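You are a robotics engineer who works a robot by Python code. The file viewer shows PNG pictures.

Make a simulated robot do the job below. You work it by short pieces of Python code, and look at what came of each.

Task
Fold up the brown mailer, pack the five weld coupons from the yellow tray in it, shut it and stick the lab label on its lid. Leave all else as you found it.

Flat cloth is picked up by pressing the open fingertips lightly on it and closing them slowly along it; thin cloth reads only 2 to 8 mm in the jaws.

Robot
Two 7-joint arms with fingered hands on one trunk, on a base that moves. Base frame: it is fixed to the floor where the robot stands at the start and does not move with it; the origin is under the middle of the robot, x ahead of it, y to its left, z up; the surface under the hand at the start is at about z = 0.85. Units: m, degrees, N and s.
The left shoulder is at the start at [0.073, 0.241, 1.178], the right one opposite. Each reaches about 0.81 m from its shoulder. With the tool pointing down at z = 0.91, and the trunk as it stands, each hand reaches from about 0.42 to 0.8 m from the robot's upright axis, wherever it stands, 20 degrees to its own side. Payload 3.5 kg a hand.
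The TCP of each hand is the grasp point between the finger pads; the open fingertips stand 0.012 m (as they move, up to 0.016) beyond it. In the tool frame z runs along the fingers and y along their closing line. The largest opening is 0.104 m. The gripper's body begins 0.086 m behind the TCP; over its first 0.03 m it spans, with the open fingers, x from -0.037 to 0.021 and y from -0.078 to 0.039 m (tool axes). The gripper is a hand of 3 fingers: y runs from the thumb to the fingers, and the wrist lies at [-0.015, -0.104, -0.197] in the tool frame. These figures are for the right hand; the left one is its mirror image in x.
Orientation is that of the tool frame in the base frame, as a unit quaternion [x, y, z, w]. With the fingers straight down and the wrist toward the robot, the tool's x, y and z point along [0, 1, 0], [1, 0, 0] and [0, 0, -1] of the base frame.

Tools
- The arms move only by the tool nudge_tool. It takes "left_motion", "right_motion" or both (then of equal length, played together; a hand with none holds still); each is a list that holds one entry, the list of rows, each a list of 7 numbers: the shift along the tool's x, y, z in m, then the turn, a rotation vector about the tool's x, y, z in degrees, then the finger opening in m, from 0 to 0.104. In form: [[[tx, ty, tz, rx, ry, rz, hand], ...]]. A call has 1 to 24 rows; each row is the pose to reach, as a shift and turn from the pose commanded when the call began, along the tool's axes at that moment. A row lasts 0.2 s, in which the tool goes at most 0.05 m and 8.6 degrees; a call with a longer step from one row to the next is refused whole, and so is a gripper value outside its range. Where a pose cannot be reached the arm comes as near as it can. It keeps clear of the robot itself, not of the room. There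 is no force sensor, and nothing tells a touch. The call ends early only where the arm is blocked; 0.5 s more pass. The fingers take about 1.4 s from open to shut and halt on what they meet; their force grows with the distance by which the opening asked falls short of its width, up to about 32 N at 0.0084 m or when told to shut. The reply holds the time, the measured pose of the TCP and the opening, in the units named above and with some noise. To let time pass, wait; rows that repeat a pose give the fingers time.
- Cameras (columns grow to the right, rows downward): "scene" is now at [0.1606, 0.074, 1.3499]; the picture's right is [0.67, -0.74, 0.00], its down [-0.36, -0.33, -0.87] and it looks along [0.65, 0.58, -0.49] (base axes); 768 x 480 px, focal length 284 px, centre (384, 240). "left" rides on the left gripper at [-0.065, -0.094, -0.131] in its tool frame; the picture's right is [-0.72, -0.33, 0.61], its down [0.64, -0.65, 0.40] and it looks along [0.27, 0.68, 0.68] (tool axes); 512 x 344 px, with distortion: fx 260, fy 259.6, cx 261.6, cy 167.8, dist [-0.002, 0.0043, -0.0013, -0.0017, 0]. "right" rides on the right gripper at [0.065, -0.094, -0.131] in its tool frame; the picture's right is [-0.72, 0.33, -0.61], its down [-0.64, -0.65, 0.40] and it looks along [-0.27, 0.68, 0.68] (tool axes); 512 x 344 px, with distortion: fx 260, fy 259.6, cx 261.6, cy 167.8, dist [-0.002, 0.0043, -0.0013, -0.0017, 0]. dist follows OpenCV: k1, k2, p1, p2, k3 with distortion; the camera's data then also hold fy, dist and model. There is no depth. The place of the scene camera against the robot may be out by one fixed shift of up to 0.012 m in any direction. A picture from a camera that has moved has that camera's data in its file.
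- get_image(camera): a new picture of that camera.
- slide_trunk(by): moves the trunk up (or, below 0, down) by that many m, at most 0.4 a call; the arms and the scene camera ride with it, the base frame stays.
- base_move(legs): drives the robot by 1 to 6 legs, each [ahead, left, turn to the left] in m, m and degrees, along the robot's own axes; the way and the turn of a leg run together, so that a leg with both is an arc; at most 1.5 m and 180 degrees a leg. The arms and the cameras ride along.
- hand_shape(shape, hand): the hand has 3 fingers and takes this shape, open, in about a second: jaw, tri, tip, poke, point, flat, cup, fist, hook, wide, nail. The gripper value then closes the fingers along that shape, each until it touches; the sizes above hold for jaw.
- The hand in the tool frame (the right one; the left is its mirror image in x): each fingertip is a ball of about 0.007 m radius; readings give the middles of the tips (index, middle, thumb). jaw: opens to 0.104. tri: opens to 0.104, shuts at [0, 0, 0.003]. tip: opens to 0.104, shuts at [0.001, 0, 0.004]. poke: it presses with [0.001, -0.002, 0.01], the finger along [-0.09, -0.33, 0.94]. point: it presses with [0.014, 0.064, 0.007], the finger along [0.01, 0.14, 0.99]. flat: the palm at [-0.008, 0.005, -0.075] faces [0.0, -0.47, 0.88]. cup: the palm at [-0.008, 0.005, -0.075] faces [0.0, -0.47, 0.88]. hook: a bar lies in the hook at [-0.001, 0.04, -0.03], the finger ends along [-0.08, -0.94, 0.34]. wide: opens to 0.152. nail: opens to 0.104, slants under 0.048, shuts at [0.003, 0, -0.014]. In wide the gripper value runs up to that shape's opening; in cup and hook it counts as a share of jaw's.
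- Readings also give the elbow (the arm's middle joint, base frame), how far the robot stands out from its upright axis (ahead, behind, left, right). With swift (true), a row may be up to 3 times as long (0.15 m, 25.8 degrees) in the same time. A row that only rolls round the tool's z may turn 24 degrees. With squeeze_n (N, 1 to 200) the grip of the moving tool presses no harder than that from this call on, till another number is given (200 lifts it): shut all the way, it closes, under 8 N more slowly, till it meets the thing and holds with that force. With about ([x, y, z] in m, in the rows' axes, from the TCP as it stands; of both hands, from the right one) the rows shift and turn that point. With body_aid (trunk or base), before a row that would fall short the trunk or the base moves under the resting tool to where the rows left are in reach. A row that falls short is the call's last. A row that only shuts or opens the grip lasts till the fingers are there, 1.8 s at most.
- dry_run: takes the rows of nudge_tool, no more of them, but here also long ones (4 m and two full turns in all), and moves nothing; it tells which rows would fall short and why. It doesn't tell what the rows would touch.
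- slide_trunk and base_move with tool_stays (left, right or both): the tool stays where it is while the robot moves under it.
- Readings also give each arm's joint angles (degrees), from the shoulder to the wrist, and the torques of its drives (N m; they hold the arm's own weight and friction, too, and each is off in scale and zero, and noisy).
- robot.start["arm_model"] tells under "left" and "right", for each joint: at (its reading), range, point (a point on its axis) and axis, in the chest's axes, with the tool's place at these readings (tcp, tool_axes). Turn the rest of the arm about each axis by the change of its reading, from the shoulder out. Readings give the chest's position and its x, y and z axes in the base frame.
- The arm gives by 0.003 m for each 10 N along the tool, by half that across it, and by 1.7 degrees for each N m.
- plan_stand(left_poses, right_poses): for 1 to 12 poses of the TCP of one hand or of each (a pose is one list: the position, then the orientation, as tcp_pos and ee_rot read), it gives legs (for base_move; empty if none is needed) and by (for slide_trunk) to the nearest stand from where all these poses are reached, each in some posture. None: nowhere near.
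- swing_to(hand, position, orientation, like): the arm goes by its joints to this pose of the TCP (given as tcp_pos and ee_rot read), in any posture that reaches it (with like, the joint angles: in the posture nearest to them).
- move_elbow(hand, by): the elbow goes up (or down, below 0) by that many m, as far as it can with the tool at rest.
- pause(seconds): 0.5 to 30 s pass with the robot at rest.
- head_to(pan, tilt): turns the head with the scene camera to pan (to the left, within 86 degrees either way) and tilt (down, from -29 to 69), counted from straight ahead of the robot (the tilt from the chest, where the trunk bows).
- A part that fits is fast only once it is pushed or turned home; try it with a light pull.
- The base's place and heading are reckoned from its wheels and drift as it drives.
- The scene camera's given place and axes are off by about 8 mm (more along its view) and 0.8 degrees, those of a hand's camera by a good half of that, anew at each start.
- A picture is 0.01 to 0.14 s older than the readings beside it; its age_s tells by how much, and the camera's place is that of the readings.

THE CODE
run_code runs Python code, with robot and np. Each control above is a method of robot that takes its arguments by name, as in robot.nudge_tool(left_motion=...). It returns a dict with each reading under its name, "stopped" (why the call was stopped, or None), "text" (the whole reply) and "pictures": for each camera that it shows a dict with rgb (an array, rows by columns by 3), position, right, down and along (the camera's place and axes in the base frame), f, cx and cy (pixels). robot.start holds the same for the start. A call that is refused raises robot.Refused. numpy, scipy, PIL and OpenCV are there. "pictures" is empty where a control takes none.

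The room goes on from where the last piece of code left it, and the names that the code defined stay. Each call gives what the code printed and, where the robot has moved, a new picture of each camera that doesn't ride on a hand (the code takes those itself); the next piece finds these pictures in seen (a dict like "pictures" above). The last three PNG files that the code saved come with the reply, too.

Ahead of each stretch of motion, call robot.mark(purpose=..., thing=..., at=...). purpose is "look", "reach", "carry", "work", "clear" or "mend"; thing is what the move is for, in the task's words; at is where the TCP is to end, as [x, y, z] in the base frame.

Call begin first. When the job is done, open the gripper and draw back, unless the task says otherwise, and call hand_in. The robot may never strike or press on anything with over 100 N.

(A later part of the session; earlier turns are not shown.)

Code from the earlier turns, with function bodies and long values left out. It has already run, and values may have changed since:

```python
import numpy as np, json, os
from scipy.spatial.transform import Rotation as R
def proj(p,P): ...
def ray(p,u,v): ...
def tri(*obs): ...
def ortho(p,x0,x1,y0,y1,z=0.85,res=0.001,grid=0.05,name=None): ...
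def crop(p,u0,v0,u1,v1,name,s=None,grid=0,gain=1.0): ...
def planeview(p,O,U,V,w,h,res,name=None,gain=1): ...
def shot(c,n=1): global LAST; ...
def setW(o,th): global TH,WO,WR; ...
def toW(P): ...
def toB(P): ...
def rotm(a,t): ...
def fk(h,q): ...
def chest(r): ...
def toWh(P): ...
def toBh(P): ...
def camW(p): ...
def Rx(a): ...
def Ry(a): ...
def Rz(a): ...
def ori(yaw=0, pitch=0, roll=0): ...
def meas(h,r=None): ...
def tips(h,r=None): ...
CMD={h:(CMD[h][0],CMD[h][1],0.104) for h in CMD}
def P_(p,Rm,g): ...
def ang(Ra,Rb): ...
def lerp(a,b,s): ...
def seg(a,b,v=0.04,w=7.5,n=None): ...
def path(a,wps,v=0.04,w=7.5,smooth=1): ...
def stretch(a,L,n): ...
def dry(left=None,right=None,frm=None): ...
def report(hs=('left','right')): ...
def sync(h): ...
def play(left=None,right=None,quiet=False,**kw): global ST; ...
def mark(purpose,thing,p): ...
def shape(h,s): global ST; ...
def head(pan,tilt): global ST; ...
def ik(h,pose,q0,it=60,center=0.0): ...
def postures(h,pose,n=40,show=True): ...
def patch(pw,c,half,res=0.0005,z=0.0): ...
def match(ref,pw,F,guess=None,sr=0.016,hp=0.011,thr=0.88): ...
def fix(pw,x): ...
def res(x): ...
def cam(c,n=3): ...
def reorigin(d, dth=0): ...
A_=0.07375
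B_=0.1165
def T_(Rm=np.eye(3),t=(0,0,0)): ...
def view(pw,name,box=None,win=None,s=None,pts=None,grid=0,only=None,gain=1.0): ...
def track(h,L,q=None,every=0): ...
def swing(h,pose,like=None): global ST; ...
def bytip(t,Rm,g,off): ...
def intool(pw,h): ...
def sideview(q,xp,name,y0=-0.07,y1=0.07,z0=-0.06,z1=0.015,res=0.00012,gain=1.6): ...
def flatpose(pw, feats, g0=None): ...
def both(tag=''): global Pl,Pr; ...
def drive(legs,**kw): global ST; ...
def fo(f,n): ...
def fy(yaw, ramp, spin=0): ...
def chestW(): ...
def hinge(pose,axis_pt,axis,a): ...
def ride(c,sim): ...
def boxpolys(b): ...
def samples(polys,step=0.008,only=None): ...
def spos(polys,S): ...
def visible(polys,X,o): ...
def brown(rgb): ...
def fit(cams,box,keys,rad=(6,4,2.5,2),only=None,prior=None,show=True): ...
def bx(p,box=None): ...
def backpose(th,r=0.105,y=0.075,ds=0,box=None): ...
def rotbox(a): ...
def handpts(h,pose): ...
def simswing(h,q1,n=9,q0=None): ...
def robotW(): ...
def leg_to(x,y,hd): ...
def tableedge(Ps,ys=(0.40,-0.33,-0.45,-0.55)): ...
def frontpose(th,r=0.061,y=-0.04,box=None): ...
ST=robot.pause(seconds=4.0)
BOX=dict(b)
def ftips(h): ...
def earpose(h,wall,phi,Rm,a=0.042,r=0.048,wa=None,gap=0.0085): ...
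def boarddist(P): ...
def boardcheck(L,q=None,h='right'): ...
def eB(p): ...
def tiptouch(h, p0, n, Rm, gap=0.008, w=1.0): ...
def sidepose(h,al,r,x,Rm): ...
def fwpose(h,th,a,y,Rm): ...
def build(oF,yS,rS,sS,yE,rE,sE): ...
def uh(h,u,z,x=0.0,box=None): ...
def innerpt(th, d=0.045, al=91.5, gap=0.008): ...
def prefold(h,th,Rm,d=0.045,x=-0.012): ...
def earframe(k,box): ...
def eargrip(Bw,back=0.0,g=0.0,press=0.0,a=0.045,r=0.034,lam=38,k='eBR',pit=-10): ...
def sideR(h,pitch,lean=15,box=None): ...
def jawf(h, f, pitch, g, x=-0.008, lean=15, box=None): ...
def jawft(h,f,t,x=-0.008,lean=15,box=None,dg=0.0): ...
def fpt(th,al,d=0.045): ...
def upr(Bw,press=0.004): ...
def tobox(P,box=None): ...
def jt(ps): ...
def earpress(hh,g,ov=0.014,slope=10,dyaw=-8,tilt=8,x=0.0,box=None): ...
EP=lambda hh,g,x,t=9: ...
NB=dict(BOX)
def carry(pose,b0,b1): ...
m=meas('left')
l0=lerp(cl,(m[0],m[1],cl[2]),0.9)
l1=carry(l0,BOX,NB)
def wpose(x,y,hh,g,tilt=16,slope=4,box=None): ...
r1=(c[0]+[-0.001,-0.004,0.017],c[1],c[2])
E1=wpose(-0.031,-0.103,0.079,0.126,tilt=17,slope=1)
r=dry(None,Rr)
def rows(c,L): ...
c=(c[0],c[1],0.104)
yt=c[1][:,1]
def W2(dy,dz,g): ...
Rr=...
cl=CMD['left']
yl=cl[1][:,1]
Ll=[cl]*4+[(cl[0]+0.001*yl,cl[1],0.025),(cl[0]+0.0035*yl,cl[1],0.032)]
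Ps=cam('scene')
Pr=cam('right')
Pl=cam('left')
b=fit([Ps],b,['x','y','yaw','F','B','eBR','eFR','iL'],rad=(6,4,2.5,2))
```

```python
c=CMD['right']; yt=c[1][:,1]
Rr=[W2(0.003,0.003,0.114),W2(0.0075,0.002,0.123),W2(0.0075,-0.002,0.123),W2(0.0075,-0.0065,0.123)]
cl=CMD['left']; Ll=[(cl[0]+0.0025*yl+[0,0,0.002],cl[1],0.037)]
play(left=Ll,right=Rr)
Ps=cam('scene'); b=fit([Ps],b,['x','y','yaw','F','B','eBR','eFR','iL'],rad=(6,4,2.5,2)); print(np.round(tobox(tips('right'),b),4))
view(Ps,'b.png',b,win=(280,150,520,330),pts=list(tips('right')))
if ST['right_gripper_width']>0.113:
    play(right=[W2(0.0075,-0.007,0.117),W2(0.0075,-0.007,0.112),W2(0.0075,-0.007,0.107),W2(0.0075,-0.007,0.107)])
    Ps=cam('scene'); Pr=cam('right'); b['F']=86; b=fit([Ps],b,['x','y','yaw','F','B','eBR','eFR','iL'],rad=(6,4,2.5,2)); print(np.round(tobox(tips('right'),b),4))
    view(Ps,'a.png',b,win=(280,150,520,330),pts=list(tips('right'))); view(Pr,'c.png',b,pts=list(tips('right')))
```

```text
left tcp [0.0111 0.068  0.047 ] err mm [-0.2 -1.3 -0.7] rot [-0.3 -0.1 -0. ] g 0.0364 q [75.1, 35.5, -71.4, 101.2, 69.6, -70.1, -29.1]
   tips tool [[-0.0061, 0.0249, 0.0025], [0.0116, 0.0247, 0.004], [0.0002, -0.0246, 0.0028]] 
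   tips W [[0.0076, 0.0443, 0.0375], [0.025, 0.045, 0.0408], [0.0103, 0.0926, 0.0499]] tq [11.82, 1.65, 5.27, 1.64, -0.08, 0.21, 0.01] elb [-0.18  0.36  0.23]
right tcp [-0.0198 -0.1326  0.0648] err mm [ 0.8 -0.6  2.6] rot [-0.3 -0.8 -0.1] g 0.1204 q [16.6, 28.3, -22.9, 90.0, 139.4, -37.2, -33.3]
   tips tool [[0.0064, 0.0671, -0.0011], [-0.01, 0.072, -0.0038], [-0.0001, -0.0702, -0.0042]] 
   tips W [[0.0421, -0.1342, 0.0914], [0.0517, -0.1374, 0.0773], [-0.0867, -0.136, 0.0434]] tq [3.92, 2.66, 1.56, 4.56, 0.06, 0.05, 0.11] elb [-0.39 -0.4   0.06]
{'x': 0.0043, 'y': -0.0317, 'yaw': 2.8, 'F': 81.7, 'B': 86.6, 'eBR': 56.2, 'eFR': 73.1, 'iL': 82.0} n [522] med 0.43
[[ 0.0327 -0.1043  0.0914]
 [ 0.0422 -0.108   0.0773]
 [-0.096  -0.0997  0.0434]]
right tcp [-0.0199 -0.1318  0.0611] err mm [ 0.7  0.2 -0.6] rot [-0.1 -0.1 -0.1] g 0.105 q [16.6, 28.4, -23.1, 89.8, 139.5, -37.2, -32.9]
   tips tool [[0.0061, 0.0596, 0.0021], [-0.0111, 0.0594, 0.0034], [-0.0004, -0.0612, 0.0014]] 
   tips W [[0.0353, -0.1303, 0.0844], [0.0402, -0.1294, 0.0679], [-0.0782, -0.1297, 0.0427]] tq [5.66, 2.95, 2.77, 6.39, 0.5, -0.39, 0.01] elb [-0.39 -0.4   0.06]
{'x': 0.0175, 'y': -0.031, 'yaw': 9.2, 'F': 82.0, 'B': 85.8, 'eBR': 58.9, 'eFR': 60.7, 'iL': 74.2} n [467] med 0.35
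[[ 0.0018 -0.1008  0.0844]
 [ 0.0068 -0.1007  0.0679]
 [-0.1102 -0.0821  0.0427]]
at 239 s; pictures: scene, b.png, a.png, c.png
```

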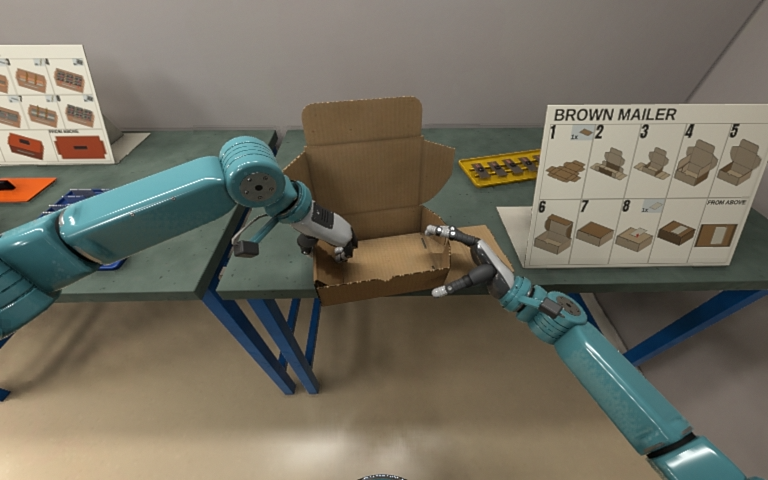

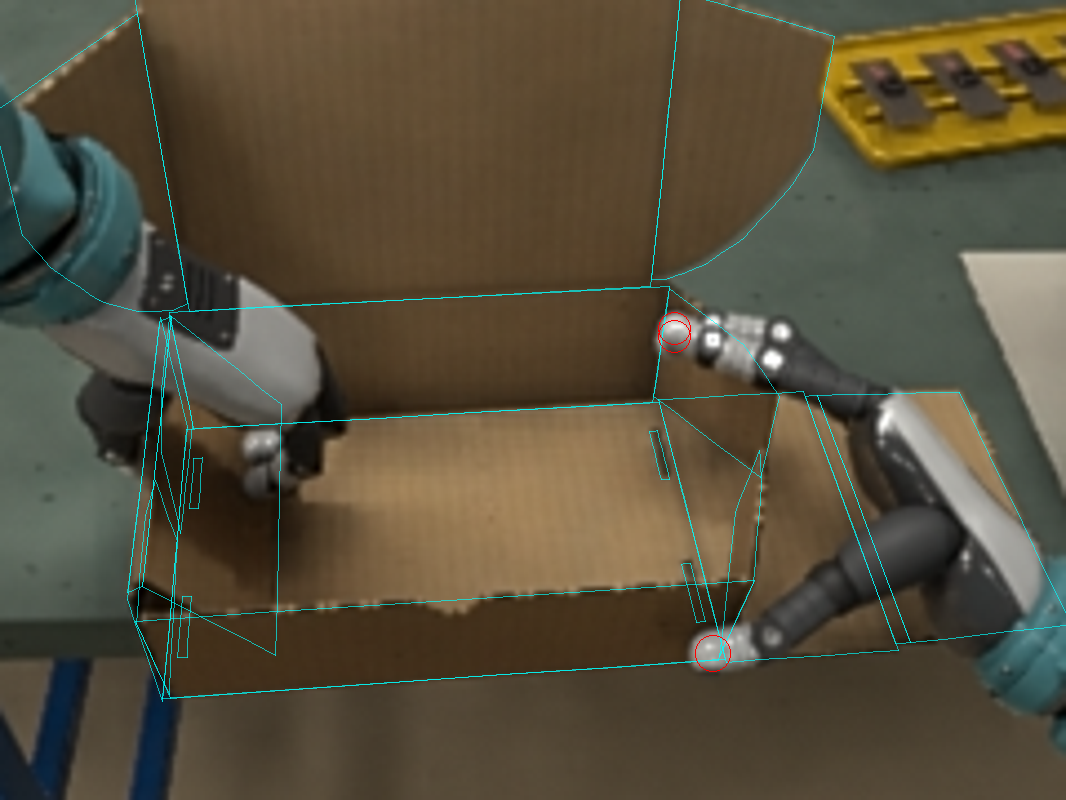

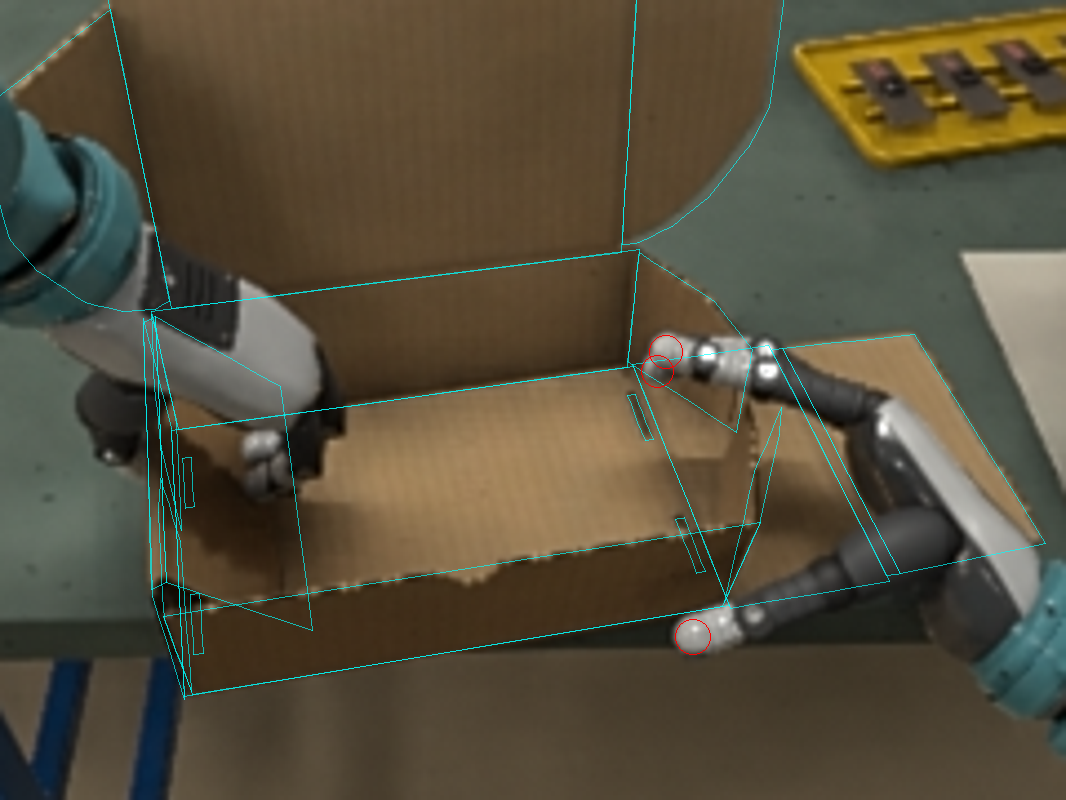

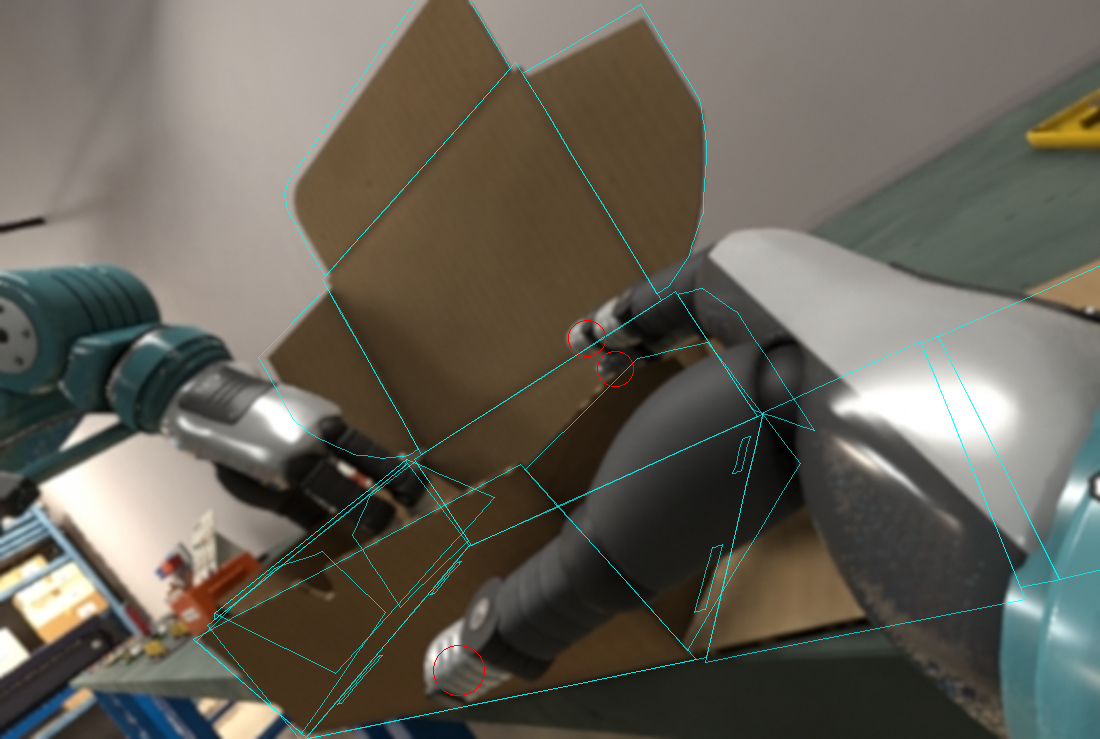

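```python
b=fit([Ps],b,['x','y','yaw','F','B','oL','iL'],rad=(4,2.5,2)); BOX.update(b)
def hs(head,slope=8,tilt=0):
    z=Rz(head)@np.array([np.cos(np.radians(slope)),0,-np.sin(np.radians(slope))]); y=np.cross(z,[0,0,1.0]); y/=np.linalg.norm(y)
    return np.array([np.cross(y,z),y,z]).T@Rz(-tilt)
def pushF(th,a=0.056,y=0.078,head=38):
    t=np.radians(th); M=Rz(BOX['yaw']); n=M@np.array([-np.sin(t),0,-np.cos(t)]); p0=bx([-A_-a*np.cos(t),y,0.0008+a*np.sin(t)])
    Rm=hs(BOX['yaw']+head,14); T=np.array([[0.006,0.007,0.003],[-0.011,0.007,0.003],[0,-0.007,0.002]])@Rm.T
    p=p0-T[:2].mean(0); p=p+n*(0.008-((p+T-p0)@n).min()); return (p,Rm,0.0)
c=CMD['right']
Rr=path(c,[(c[0]+[-0.008,-0.004,0.03],c[1],0.10),(np.array([-0.085,-0.115,0.098]),hs(78,8,8),0.06),(np.array([-0.125,-0.03,0.075]),hs(60,12),0.015),pushF(66),pushF(78)],v=0.03,w=8)
Rr+=[pushF(83),pushF(86),pushF(88)]
for ps in Rr: print([np.round(tobox(t),3).tolist() for t in jt(ps)])
track('right',Rr,every=3); r=dry(None,Rr)
```

```text
{'x': 0.0175, 'y': -0.0308, 'yaw': 9.5, 'F': 81.8, 'B': 85.5, 'oL': 89.1, 'iL': 73.7} n [516] med 0.31
[[-0.004, -0.102, 0.094], [-0.112, -0.082, 0.06]]
[[-0.013, -0.1, 0.105], [-0.118, -0.081, 0.072]]
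[[-0.033, -0.094, 0.105], [-0.126, -0.072, 0.082]]
[[-0.057, -0.085, 0.104], [-0.137, -0.061, 0.088]]
[[-0.078, -0.073, 0.101], [-0.145, -0.048, 0.091]]
[[-0.093, -0.054, 0.095], [-0.147, -0.028, 0.089]]
[[-0.105, -0.031, 0.088], [-0.148, -0.006, 0.084]]
[[-0.117, -0.007, 0.081], [-0.148, 0.015, 0.08]]
[[-0.124, 0.017, 0.074], [-0.145, 0.034, 0.074]]
[[-0.122, 0.038, 0.066], [-0.138, 0.053, 0.066]]
[[-0.115, 0.059, 0.058], [-0.127, 0.071, 0.058]]
[[-0.108, 0.074, 0.053], [-0.115, 0.084, 0.053]]
[[-0.097, 0.079, 0.056], [-0.104, 0.089, 0.056]]
[[-0.091, 0.079, 0.058], [-0.099, 0.089, 0.058]]
[[-0.088, 0.079, 0.058], [-0.095, 0.089, 0.058]]
[[-0.086, 0.079, 0.059], [-0.093, 0.089, 0.059]]
   0 [ 16  30 -23  94 139 -35 -31] 0.0 elb [-0.39 -0.41  0.07] wr [-0.12 -0.33  0.04]
   3 [  9  43 -31 117 134  -7 -19] 0.0 elb [-0.42 -0.46  0.1 ] wr [-0.19 -0.3   0.08]
   6 [ 16  45 -56 132 136  33 -25] 0.0001 elb [-0.41 -0.47  0.1 ] wr [-0.27 -0.22  0.1 ]
   9 [ 11  24 -64 128 128  56 -36] 0.0 elb [-0.43 -0.36  0.04] wr [-0.32 -0.11  0.1 ]
   12 [ 11   9 -65 116 120  63 -37] 0.0 elb [-0.42 -0.29  0.03] wr [-0.31 -0.04  0.09]
   15 [ 12   8 -65 115 122  63 -38] 0.0 elb [-0.41 -0.28  0.03] wr [-0.3  -0.04  0.09]
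right end [ 12   8 -65 115 122  63 -38] worst 0.0001 margin 11.3 elb [-0.41 -0.28  0.03] wr [-0.3  -0.04  0.09]
right hand would fall short: row 11, 12, 13, 14, 15, 16 (row 11: the arm would meet the robot's body; short by 0.021 m and 4.0 degrees; another posture of the arm reaches the last pose; with body_aid the robot looks for a place from which the rows are in reach)
right fingertips at the last pose, as now bent (base frame): [[0.126, 0.558, 0.915], [0.125, 0.556, 0.898], [0.012, 0.598, 0.91]]
at 239 s; pictures: scene
```

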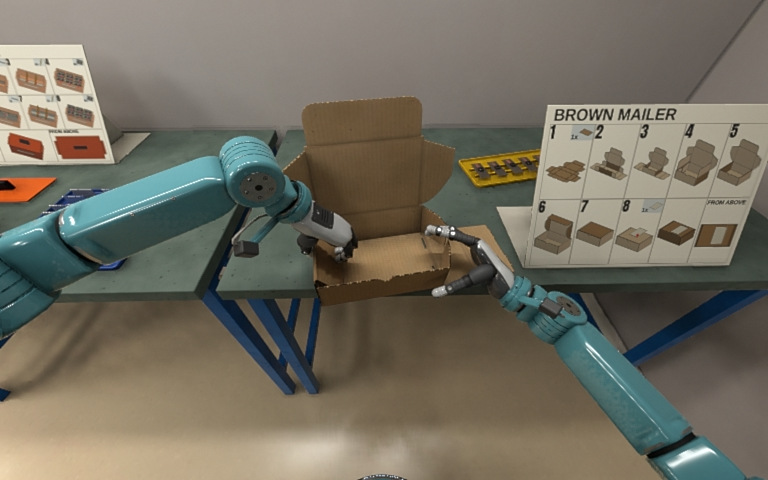

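```python
oFR=fy(BOX['yaw']+70,33)
c=CMD['right']; pre=fwpose('right',62,0.057,0.07,oFR); print(np.round(pre[0],3))
R1=path(c,[(c[0]+[-0.008,-0.004,0.03],c[1],0.104),(np.array([-0.07,-0.135,0.125]),lerp(c,pre,0.5)[1],0.104)],v=0.03,w=8.3)
R2=path(R1[-1],[(np.array([-0.125,-0.10,0.085]),lerp(c,pre,0.9)[1],0.104),pre],v=0.03,w=8.3)+[fwpose('right',t,0.057,0.078,oFR) for t in(72,80,85,88.5,90)]
for ps in R1: print([np.round(tobox(t),3).tolist() for t in jt(ps)])
for ps in [R1[-1]]+R2: print(np.round(tobox(ps[0]+ftips('right')@ps[1].T),3).tolist())
track('right',R1+R2,every=3); boardcheck(R1+R2); r=dry(None,R1+R2)
```

```text
[-0.13  -0.083  0.037]
[[-0.003, -0.102, 0.094], [-0.113, -0.082, 0.059]]
[[-0.008, -0.102, 0.106], [-0.117, -0.083, 0.072]]
[[-0.014, -0.096, 0.116], [-0.123, -0.088, 0.076]]
[[-0.021, -0.089, 0.123], [-0.128, -0.093, 0.078]]
[[-0.028, -0.082, 0.128], [-0.133, -0.098, 0.081]]
[[-0.035, -0.075, 0.134], [-0.137, -0.103, 0.085]]
[[-0.043, -0.068, 0.138], [-0.141, -0.108, 0.09]]
[[-0.052, -0.061, 0.142], [-0.144, -0.113, 0.095]]
[[-0.06, -0.055, 0.145], [-0.148, -0.117, 0.101]]
[[-0.036, -0.048, 0.187], [-0.014, -0.05, 0.173], [-0.081, -0.07, 0.204]]
[[-0.049, -0.031, 0.178], [-0.027, -0.032, 0.165], [-0.093, -0.054, 0.196]]
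[[-0.062, -0.014, 0.167], [-0.04, -0.015, 0.156], [-0.106, -0.037, 0.187]]
[[-0.076, 0.003, 0.156], [-0.053, 0.001, 0.145], [-0.119, -0.022, 0.176]]
[[-0.091, 0.018, 0.143], [-0.067, 0.017, 0.134], [-0.132, -0.007, 0.165]]
[[-0.105, 0.032, 0.13], [-0.081, 0.031, 0.121], [-0.146, 0.007, 0.152]]
[[-0.118, 0.045, 0.111], [-0.094, 0.045, 0.103], [-0.158, 0.02, 0.135]]
[[-0.126, 0.057, 0.085], [-0.102, 0.058, 0.078], [-0.166, 0.032, 0.109]]
[[-0.132, 0.069, 0.054], [-0.108, 0.07, 0.047], [-0.172, 0.044, 0.08]]
[[-0.124, 0.077, 0.059], [-0.099, 0.078, 0.053], [-0.163, 0.052, 0.085]]
[[-0.116, 0.077, 0.062], [-0.092, 0.078, 0.056], [-0.155, 0.052, 0.088]]
[[-0.111, 0.077, 0.064], [-0.087, 0.078, 0.057], [-0.151, 0.052, 0.089]]
[[-0.108, 0.077, 0.064], [-0.083, 0.078, 0.058], [-0.147, 0.052, 0.09]]
[[-0.106, 0.077, 0.064], [-0.082, 0.078, 0.058], [-0.146, 0.052, 0.09]]
   0 [ 16  30 -23  94 139 -35 -31] 0.0 elb [-0.39 -0.41  0.07] wr [-0.12 -0.33  0.04]
   3 [ 23  40 -29 100 133 -36 -26] 0.0 elb [-0.37 -0.45  0.1 ] wr [-0.11 -0.35  0.09]
   6 [ 37  49 -38 105 122 -42 -20] 0.0 elb [-0.33 -0.49  0.15] wr [-0.09 -0.35  0.17]
   9 [ 51  51 -47 110 108 -51 -14] 0.0 elb [-0.3  -0.49  0.19] wr [-0.08 -0.32  0.23]
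   12 [ 60  48 -56 117  92 -59  -9] 0.0 elb [-0.27 -0.48  0.2 ] wr [-0.1  -0.26  0.26]
   15 [ 66  40 -66 121  75 -69  -5] 0.0 elb [-0.24 -0.45  0.2 ] wr [-0.13 -0.19  0.26]
   18 [ 67  33 -69 117  71 -71  -5] 0.0002 elb [-0.22 -0.42  0.2 ] wr [-0.12 -0.16  0.25]
   21 [ 68  32 -69 115  72 -71  -7] 0.0 elb [-0.21 -0.41  0.2 ] wr [-0.11 -0.16  0.25]
right end [ 68  32 -69 115  72 -71  -7] worst 0.0002 margin 22.7 elb [-0.21 -0.41  0.2 ] wr [-0.11 -0.16  0.25]
board clearance wrist,forearm,hand,cam [0.132 0.132 0.101 0.191]
every row is in reach
right fingertips at the last pose, as now bent (base frame): [[0.072, 0.527, 0.89], [0.089, 0.531, 0.888], [0.102, 0.411, 0.902]]
at 239 s; pictures: scene
```

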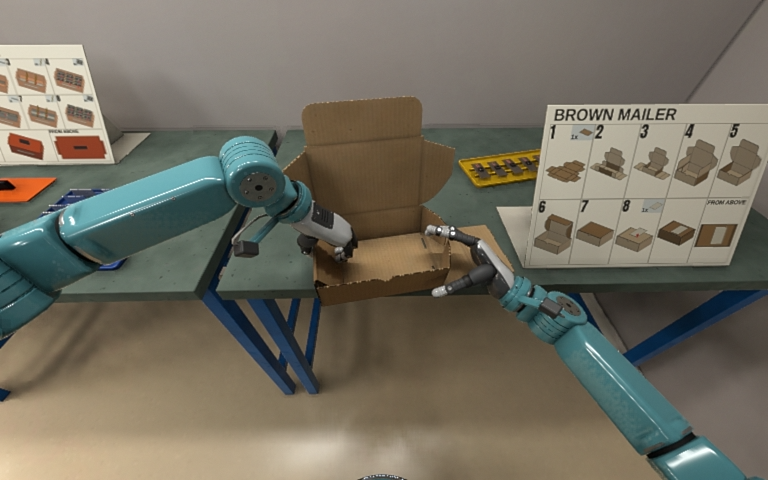

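```python
mark("work","front wall of the brown mailer",R2[-1][0])
play(right=R1,quiet=True); shape('right','flat'); play(right=R2); report(['left'])
Ps=cam('scene'); Pl=cam('left'); Pr=cam('right'); b=dict(BOX); b['F']=88; b=fit([Ps],b,['x','y','yaw','F','B','oL','iL','eBR','eFR'],rad=(6,4,2.5,2))
view(Ps,'a.png',b,win=(280,150,520,330),pts=list(tips('right')))
view(Pl,'b.png',b,pts=list(tips('right'))); view(Pr,'c.png',b)
print(np.round(tobox(tips('left'),b)*[1,-1,1]+[0,B_,0],4))
```

```text
right tcp [-0.1062 -0.0708  0.0485] err mm [0.  0.1 1.1] rot [0.1 0.2 0.2] g 0.0 q [68.0, 32.3, -68.6, 114.5, 72.0, -71.6, -7.1]
   tips tool [[0.0106, 0.0927, -0.0213], [-0.0095, 0.1063, -0.0203], [0.0413, 0.0564, -0.0475]] 
   tips W [[-0.0998, 0.0238, 0.062], [-0.0776, 0.0334, 0.0598], [-0.1359, -0.0042, 0.0913]] tq [8.31, 0.66, 6.19, 1.84, -0.03, 0.88, 0.16] elb [-0.21 -0.41  0.2 ]
left tcp [0.0106 0.0698 0.046 ] err mm [-0.7  0.5 -1.7] rot [-0.2 -0.1  0.1] g 0.0367 q [75.1, 35.5, -71.3, 101.2, 69.7, -70.1, -29.1]
   tips tool [[-0.0049, 0.0255, 0.0038], [0.0116, 0.0247, 0.004], [0.0001, -0.0252, 0.0019]] 
   tips W [[0.0086, 0.0459, 0.0354], [0.0245, 0.0469, 0.0398], [0.0093, 0.0948, 0.0499]] tq [12.71, 0.93, 5.53, 1.68, 0.09, 0.26, 0.02] elb [-0.18  0.36  0.23]
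{'x': 0.0187, 'y': -0.0302, 'yaw': 9.1, 'F': 80.9, 'B': 85.8, 'oL': 90.2, 'iL': 72.8, 'eBR': 64.7, 'eFR': 36.6} n [433] med 0.43
[[ 0.002   0.0397  0.0354]
 [ 0.0179  0.0413  0.0398]
 [ 0.0104 -0.0084  0.0499]]
at 246 s; pictures: scene, a.png, b.png, c.png
```

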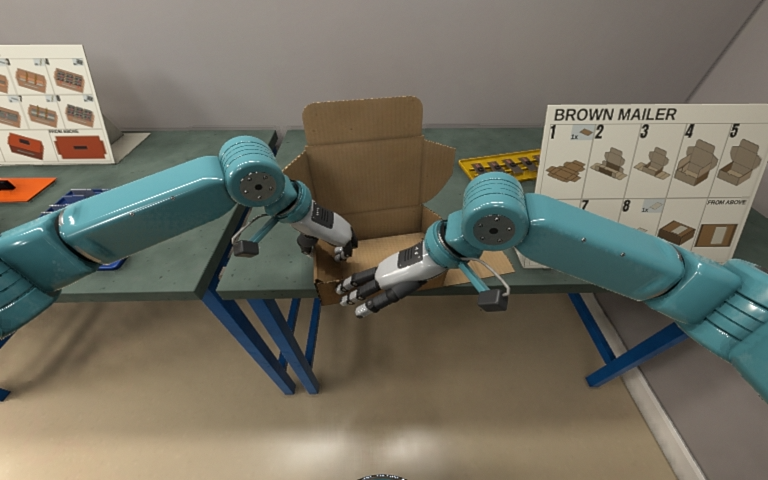

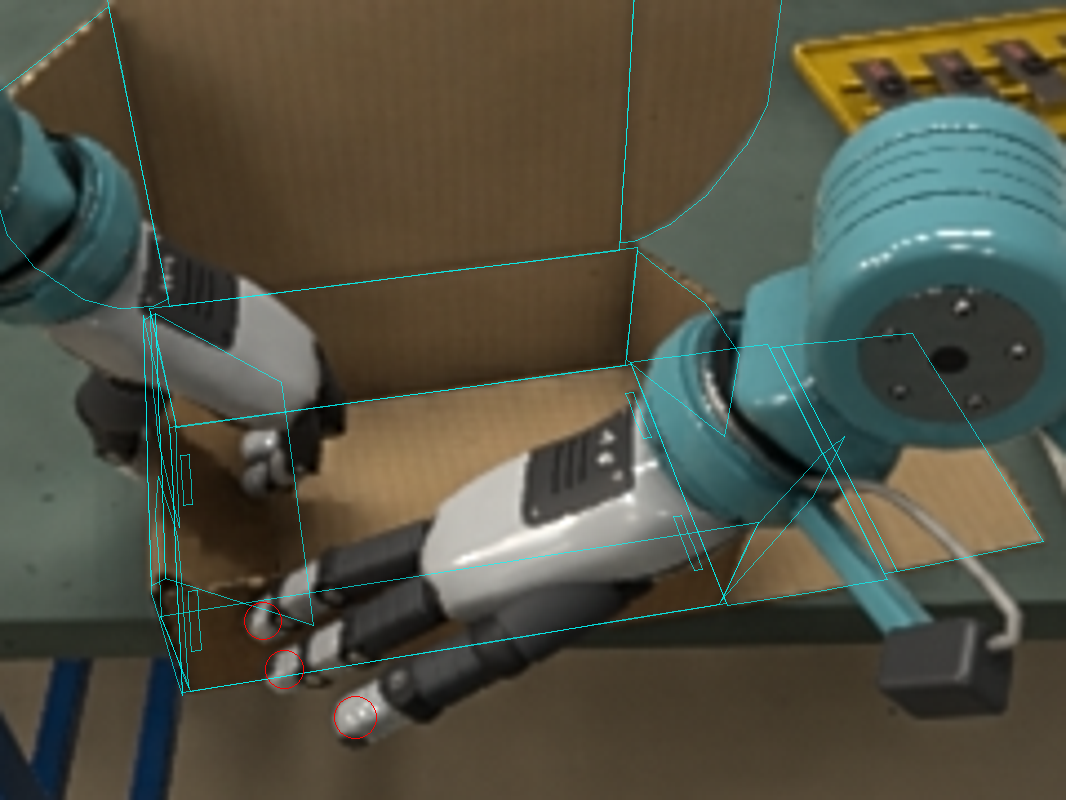

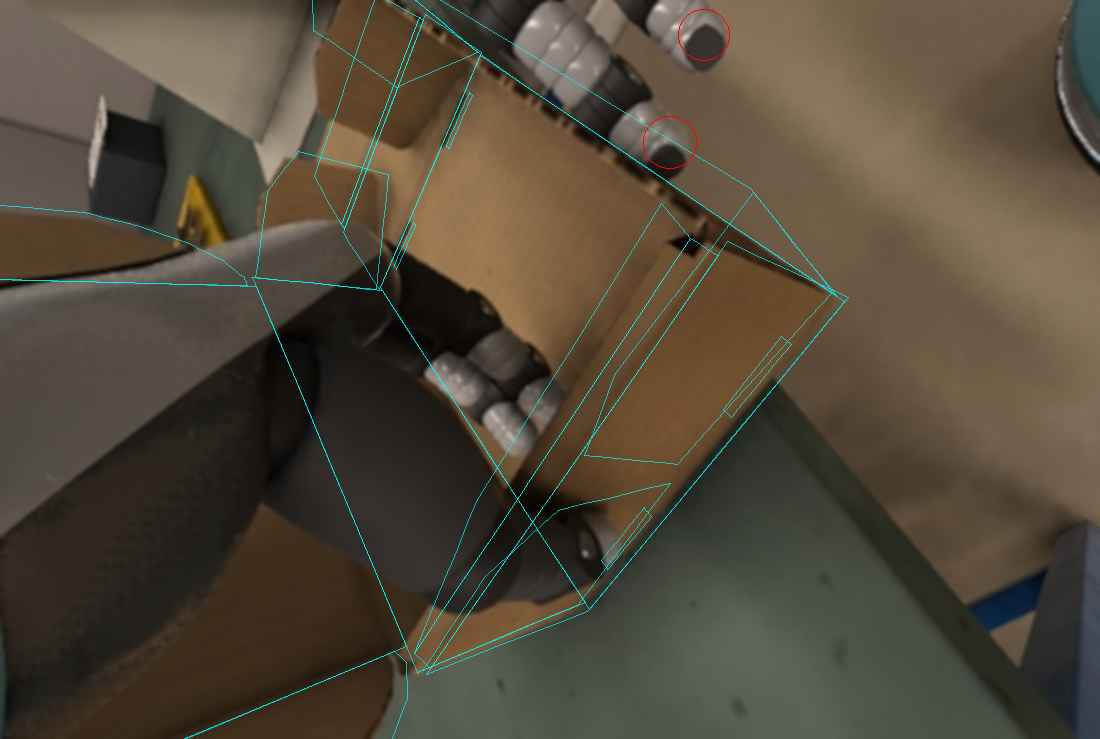

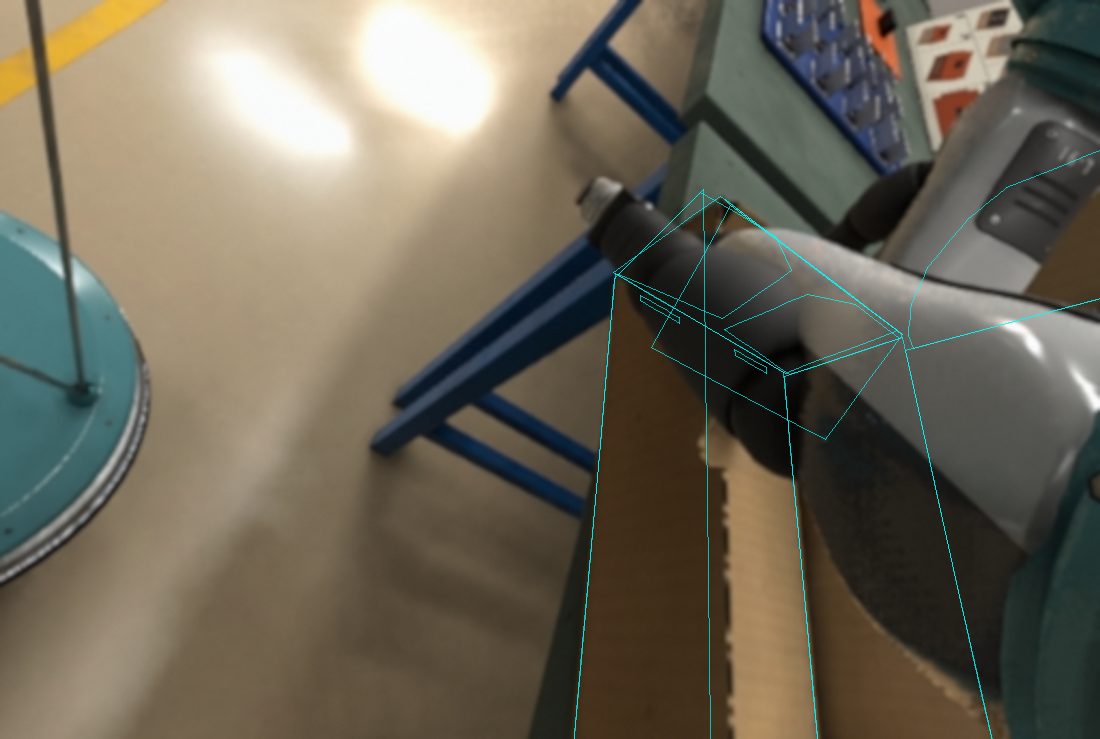

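```python
b.update(F=89,eFR=72); BOX.update(b)
Lc=[jawft('left',fpt(th,89.5,d),(-0.0082,ht),x=0.009,lean=16,dg=-0.002) for th,d,ht in zip([154,161,168,175],[0.049,0.048,0.047,0.046],[0.048,0.046,0.044,0.042])]
for ps in Lc: print([np.round(tobox(t)*[1,-1,1]+[0,B_,0],3).tolist() for t in jt(ps)],round(ps[2],4))
mark("work","left inner wall of the brown mailer",Lc[-1][0])
play(left=Lc+[Lc[-1]])
Ps=cam('scene'); Pl=cam('left'); b=dict(BOX); b.update(sL=75,iL=95); b=fit([Ps],b,['x','y','yaw','B','oL','iL'],rad=(4,2.5,2))
view(Ps,'a.png',b,win=(280,180,440,320),pts=list(tips('left')))
view(Pl,'b.png',b)
print(np.round(tobox(tips('left'),b)*[1,-1,1]+[0,B_,0],4)); print(ST['text'][-400:])
```

```text
[[0.009, 0.034, 0.036], [0.006, -0.007, 0.048]] 0.0308
[[0.009, 0.028, 0.033], [0.005, -0.007, 0.046]] 0.0259
[[0.009, 0.023, 0.031], [0.005, -0.007, 0.044]] 0.0208
[[0.009, 0.017, 0.03], [0.006, -0.007, 0.042]] 0.0154
Traceback (most recent call last):
  File "code121", line 5, in <module>
    play(left=Lc+[Lc[-1]])
    ~~~~^^^^^^^^^^^^^^^^^^
  File "code10", line 68, in play
    ST=robot.nudge_tool(**a,**kw)
Refused: row 1 steps farther than a row can; nothing moved
at 246 s; pictures: scene
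```

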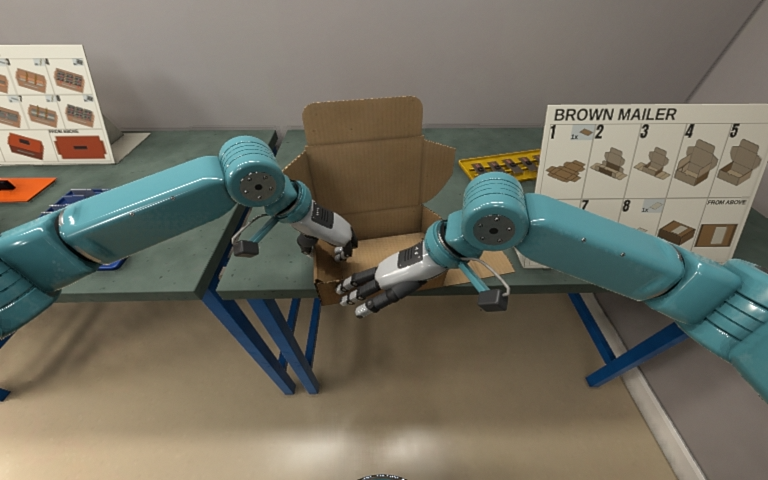

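```python
Lc=[jawft('left',fpt(th,89.5,d),(-0.0082,ht),x=0.009,lean=16,dg=-0.002) for th,d,ht in zip([154,161,168,175],[0.049,0.048,0.047,0.046],[0.047,0.043,0.040,0.037])]
Lc=seg(CMD['left'],Lc[0],n=2)+Lc[1:]; Lc[0]=Lc[0][:2]+(0.037,)
play(left=Lc+[Lc[-1]])
Ps=cam('scene'); Pl=cam('left'); b=dict(BOX); b.update(sL=75,iL=95); b=fit([Ps],b,['x','y','yaw','B','oL','iL'],rad=(4,2.5,2))
view(Ps,'a.png',b,win=(280,180,440,320),pts=list(tips('left')))
view(Pl,'b.png',b)
print(Lc[-1][2],np.round(tobox(tips('left'),b)*[1,-1,1]+[0,B_,0],4))
```

```text
left tcp [0.0093 0.0754 0.0418] err mm [ 0.9 -4.8  5.7] rot [-0.6 -0.7 -0.3] g 0.0258 q [75.7, 35.8, -73.8, 104.2, 62.5, -71.5, -16.4]
   tips tool [[-0.0066, 0.0187, 0.003], [0.0103, 0.0198, 0.0026], [0.0008, -0.0181, 0.0022]] 
   tips W [[0.0079, 0.0578, 0.0323], [0.0241, 0.0592, 0.0373], [0.0065, 0.0933, 0.0446]] tq [6.92, 4.14, 1.48, -0.32, 0.0, -1.22, 0.0] elb [-0.18  0.36  0.23]
{'x': 0.0203, 'y': -0.0293, 'yaw': 9.8, 'B': 86.5, 'oL': 89.4, 'iL': 92.0} n [417] med 0.36
0.013515766861573695 [[ 0.0027  0.0285  0.0323]
 [ 0.0188  0.03    0.0373]
 [ 0.0073 -0.0066  0.0446]]
at 248 s; pictures: scene, a.png, b.png
```

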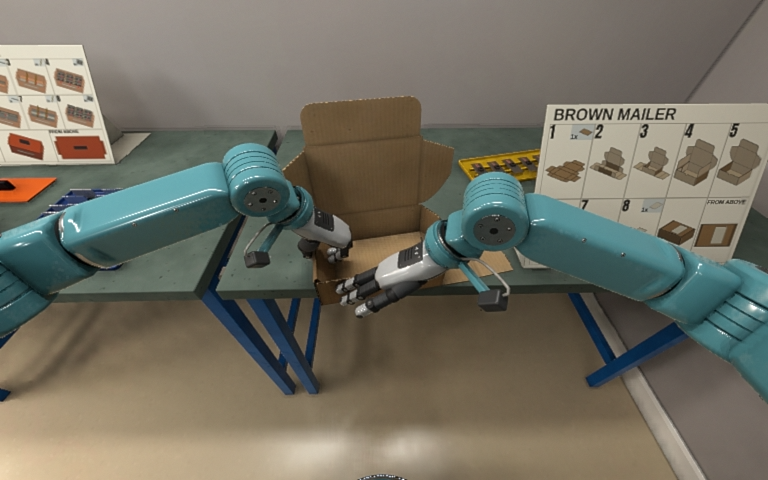

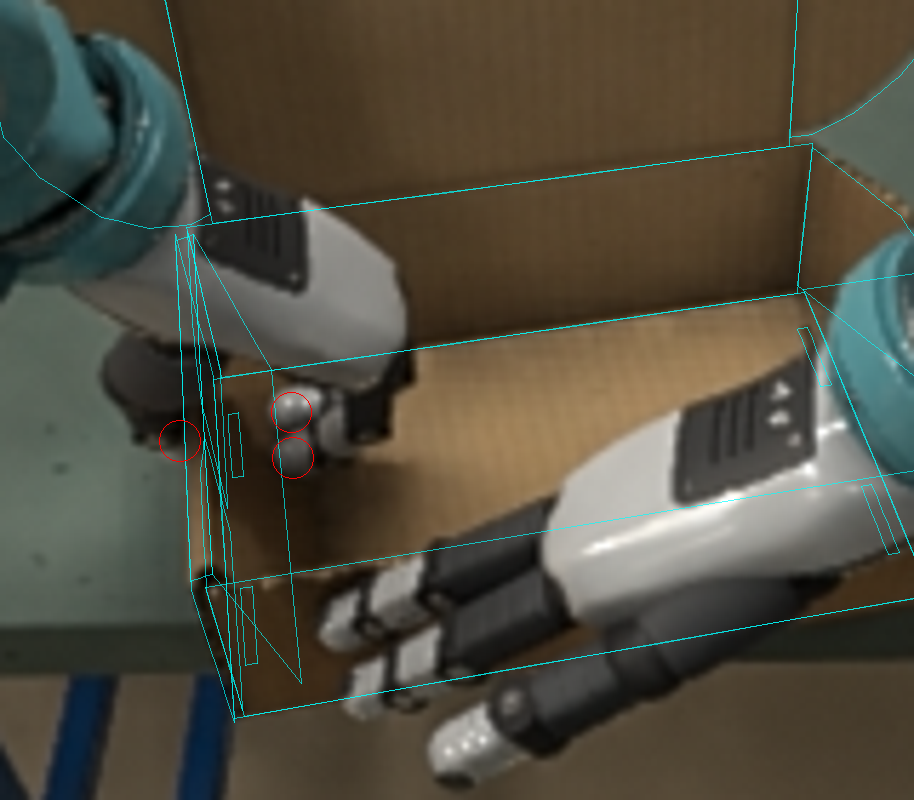

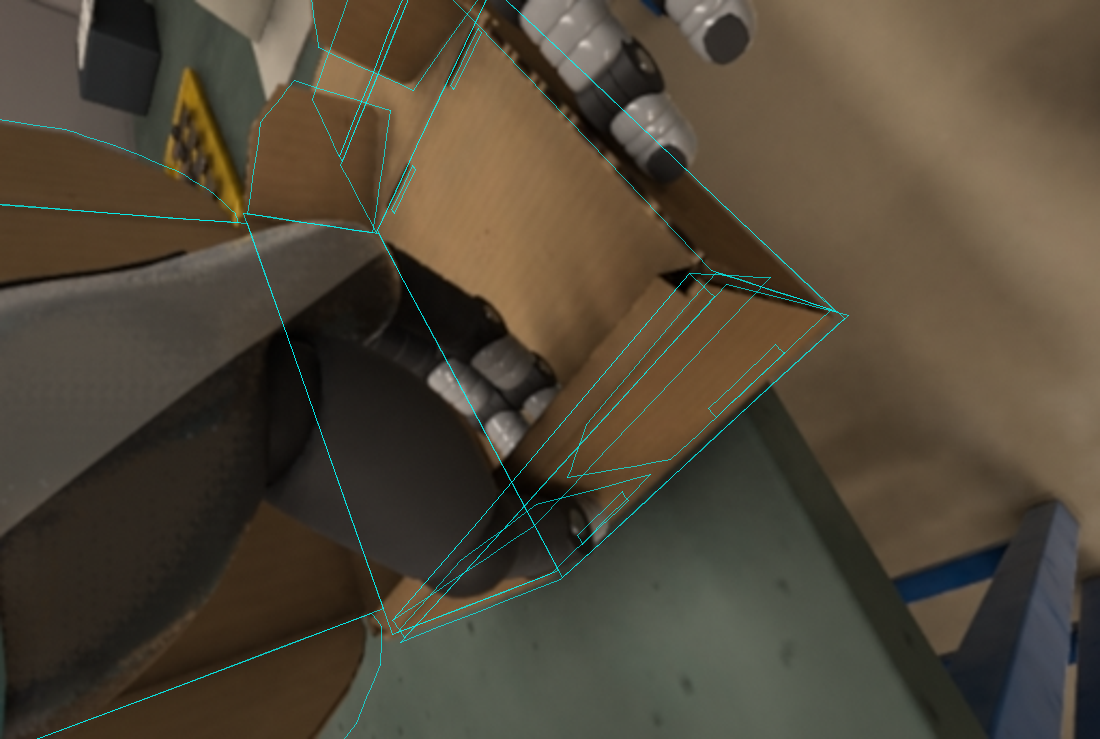

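```python
BOX.update(b); M=Rz(BOX['yaw'])
m=meas('left'); cl=CMD['left']; l1=(m[0]+M@[0,-0.0025,-0.004],cl[1],0.010)
c=CMD['right']; r1=(c[0]+M@[0.0012,0,0],c[1],c[2])
Ll=seg(cl,l1,n=3); Rr=[r1]*4+[(c[0]+M@[-0.004,0,0],c[1],c[2]),(c[0]+M@[-0.012,-0.003,0.002],c[1],c[2]),(c[0]+M@[-0.022,-0.02,0.012],c[1],c[2]),(c[0]+M@[-0.028,-0.05,0.03],c[1],c[2])]
mark("clear","front wall of the brown mailer",Rr[-1][0])
play(left=Ll,right=Rr)
Ps=cam('scene',5); Pl=cam('left',5); Pr=cam('right',5); b=dict(BOX); b['F']=86; b=fit([Ps],b,['x','y','yaw','B','oL','iL'],rad=(4,2.5,2)); b=fit([Ps,Pl,Pr],b,['F'],rad=(6,4,2.5,2))
view(Ps,'a.png',b,win=(280,180,440,320),pts=list(tips('left')))
view(Pl,'b.png',b); view(Pr,'c.png',b)
print(np.round(tobox(tips('left'),b)*[1,-1,1]+[0,B_,0],4))
```

```text
left tcp [0.0102 0.0729 0.0417] err mm [ 0.5 -0.1  3.9] rot [-0.7 -0.6 -0.2] g 0.023 q [75.7, 35.0, -73.8, 103.5, 62.4, -71.7, -16.2]
   tips tool [[-0.0061, 0.0166, 0.0035], [0.0116, 0.0182, 0.0021], [0.0004, -0.0172, 0.0015]] 
   tips W [[0.009, 0.0575, 0.0325], [0.0258, 0.0582, 0.0384], [0.007, 0.0896, 0.0448]] tq [8.32, 0.33, 2.61, 0.73, 0.22, 0.12, 0.05] elb [-0.18  0.36  0.23]
right tcp [-0.1252 -0.1247  0.0756] err mm [ 0.   0.3 -1.8] rot [-0.1 -0.1 -0. ] g 0.0 q [68.5, 43.0, -63.9, 123.3, 78.4, -73.5, -8.4]
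   tips tool [[0.0106, 0.0927, -0.0213], [-0.011, 0.1064, -0.0199], [0.0413, 0.0564, -0.0475]] 
   tips W [[-0.1185, -0.0301, 0.0888], [-0.0948, -0.0207, 0.0862], [-0.1549, -0.0578, 0.118]] tq [7.29, 0.58, 5.12, 1.49, 0.17, 0.74, 0.05] elb [-0.24 -0.46  0.22]
{'x': 0.021, 'y': -0.0327, 'yaw': 10.3, 'B': 86.5, 'oL': 89.7, 'iL': 93.2} n [436] med 0.41
{'F': 83.7} n [437, 167, 151] med 0.5
[[ 0.0043  0.0257  0.0325]
 [ 0.021   0.0279  0.0384]
 [ 0.0081 -0.0063  0.0448]]
at 250 s; pictures: scene, a.png, b.png, c.png
```

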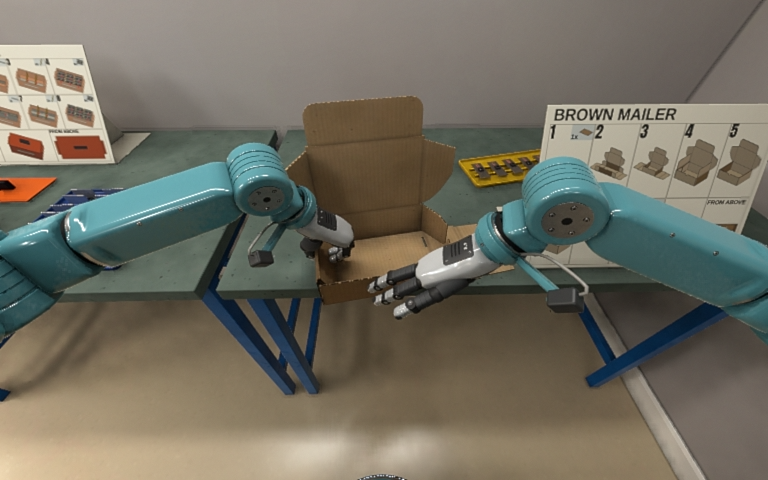

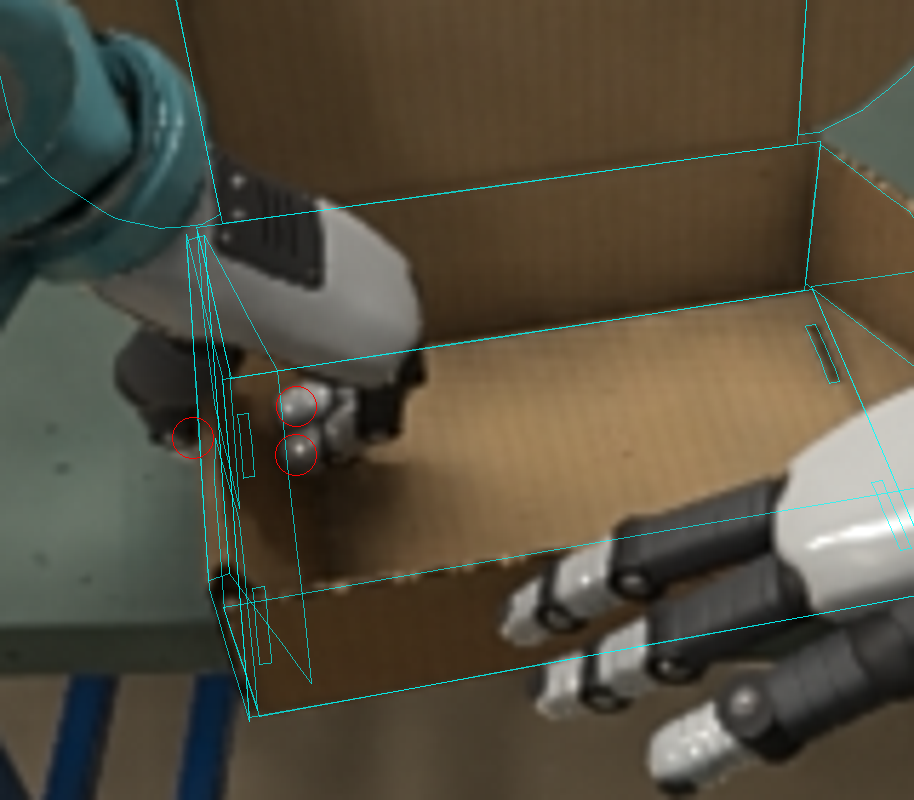

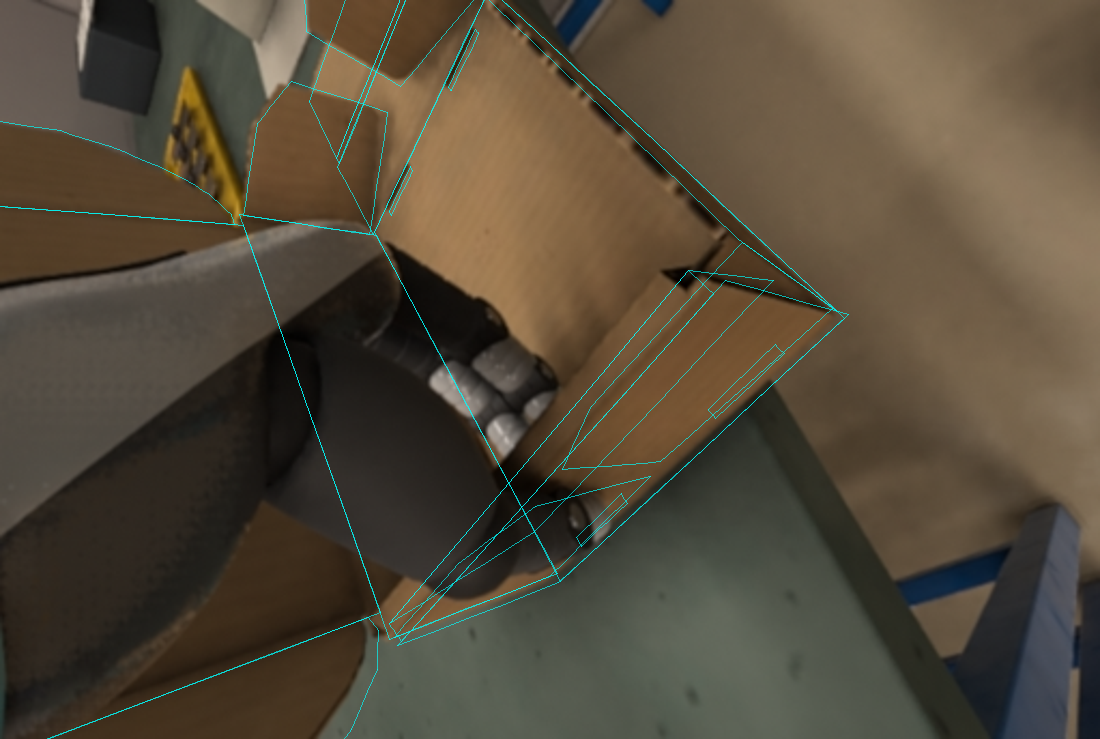

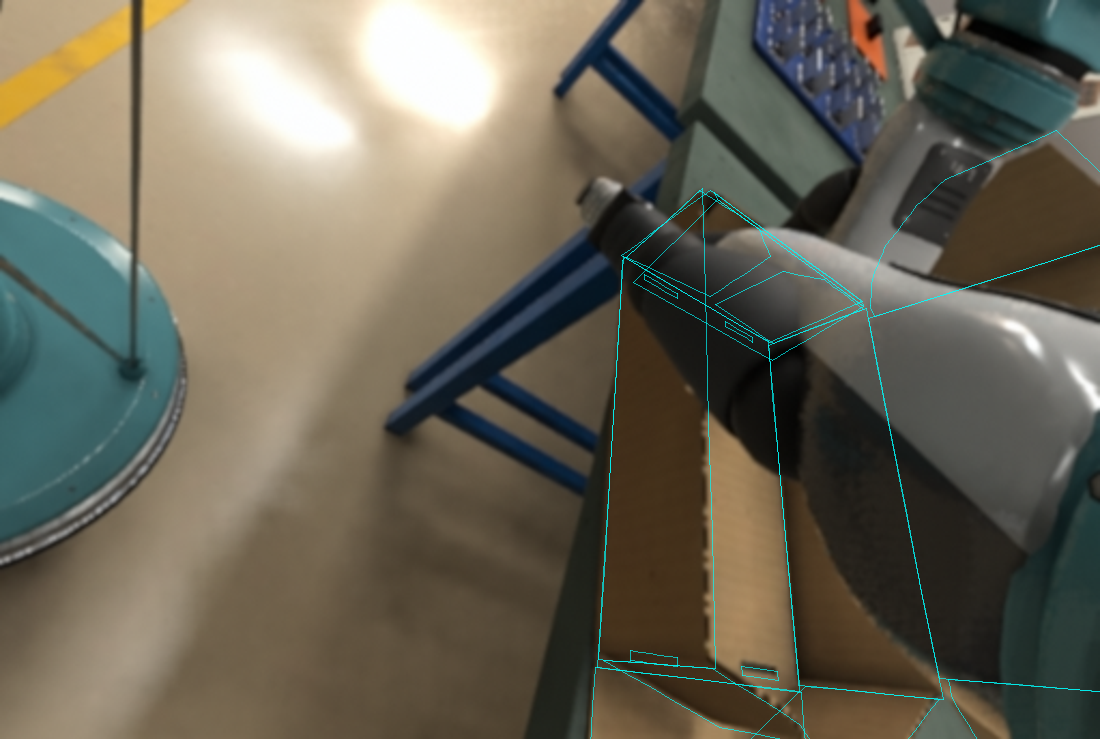

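```python
Pl=cam('left',10)
for s in (30,45,60,75,90):
    bb=dict(b); bb.update(sL=s); P=boxpolys(bb)['sL']; uv=proj(Pl,P); print(s,np.round(uv[3]-uv[0],1),np.round(uv[0],1))
view(Pl,'a.png',None,win=(295,105,355,155),gain=1.5)
for Bv in (82,87):
    bb=dict(b); bb.update(B=Bv); P=boxpolys(bb)['B']; print(Bv,np.round(proj(Pl,P[:2]),1).tolist(),np.round(proj(Ps,P),1).tolist())
view(Pl,'b.png',None,win=(100,20,200,120),gain=1.5,grid=10)
view(Ps,'c.png',None,win=(390,170,470,250),gain=1.6,grid=10)
```

```text
30 [-12.2  -7.2] [332.3 136.7]
45 [-12.9  -9. ] [332.3 136.7]
60 [-12.7 -10.3] [332.3 136.7]
75 [-11.7 -10.7] [332.3 136.7]
90 [ -9.9 -10.5] [332.3 136.7]
82 [[175.0, 109.6], [110.9, 104.3]] [[420.8, 230.9], [422.8, 203.2], [314.4, 218.1], [320.5, 246.2]]
87 [[175.0, 109.6], [111.8, 99.5]] [[420.8, 230.9], [423.7, 204.9], [314.5, 220.0], [320.5, 246.2]]
at 250 s; pictures: a.png, b.png, c.png
```

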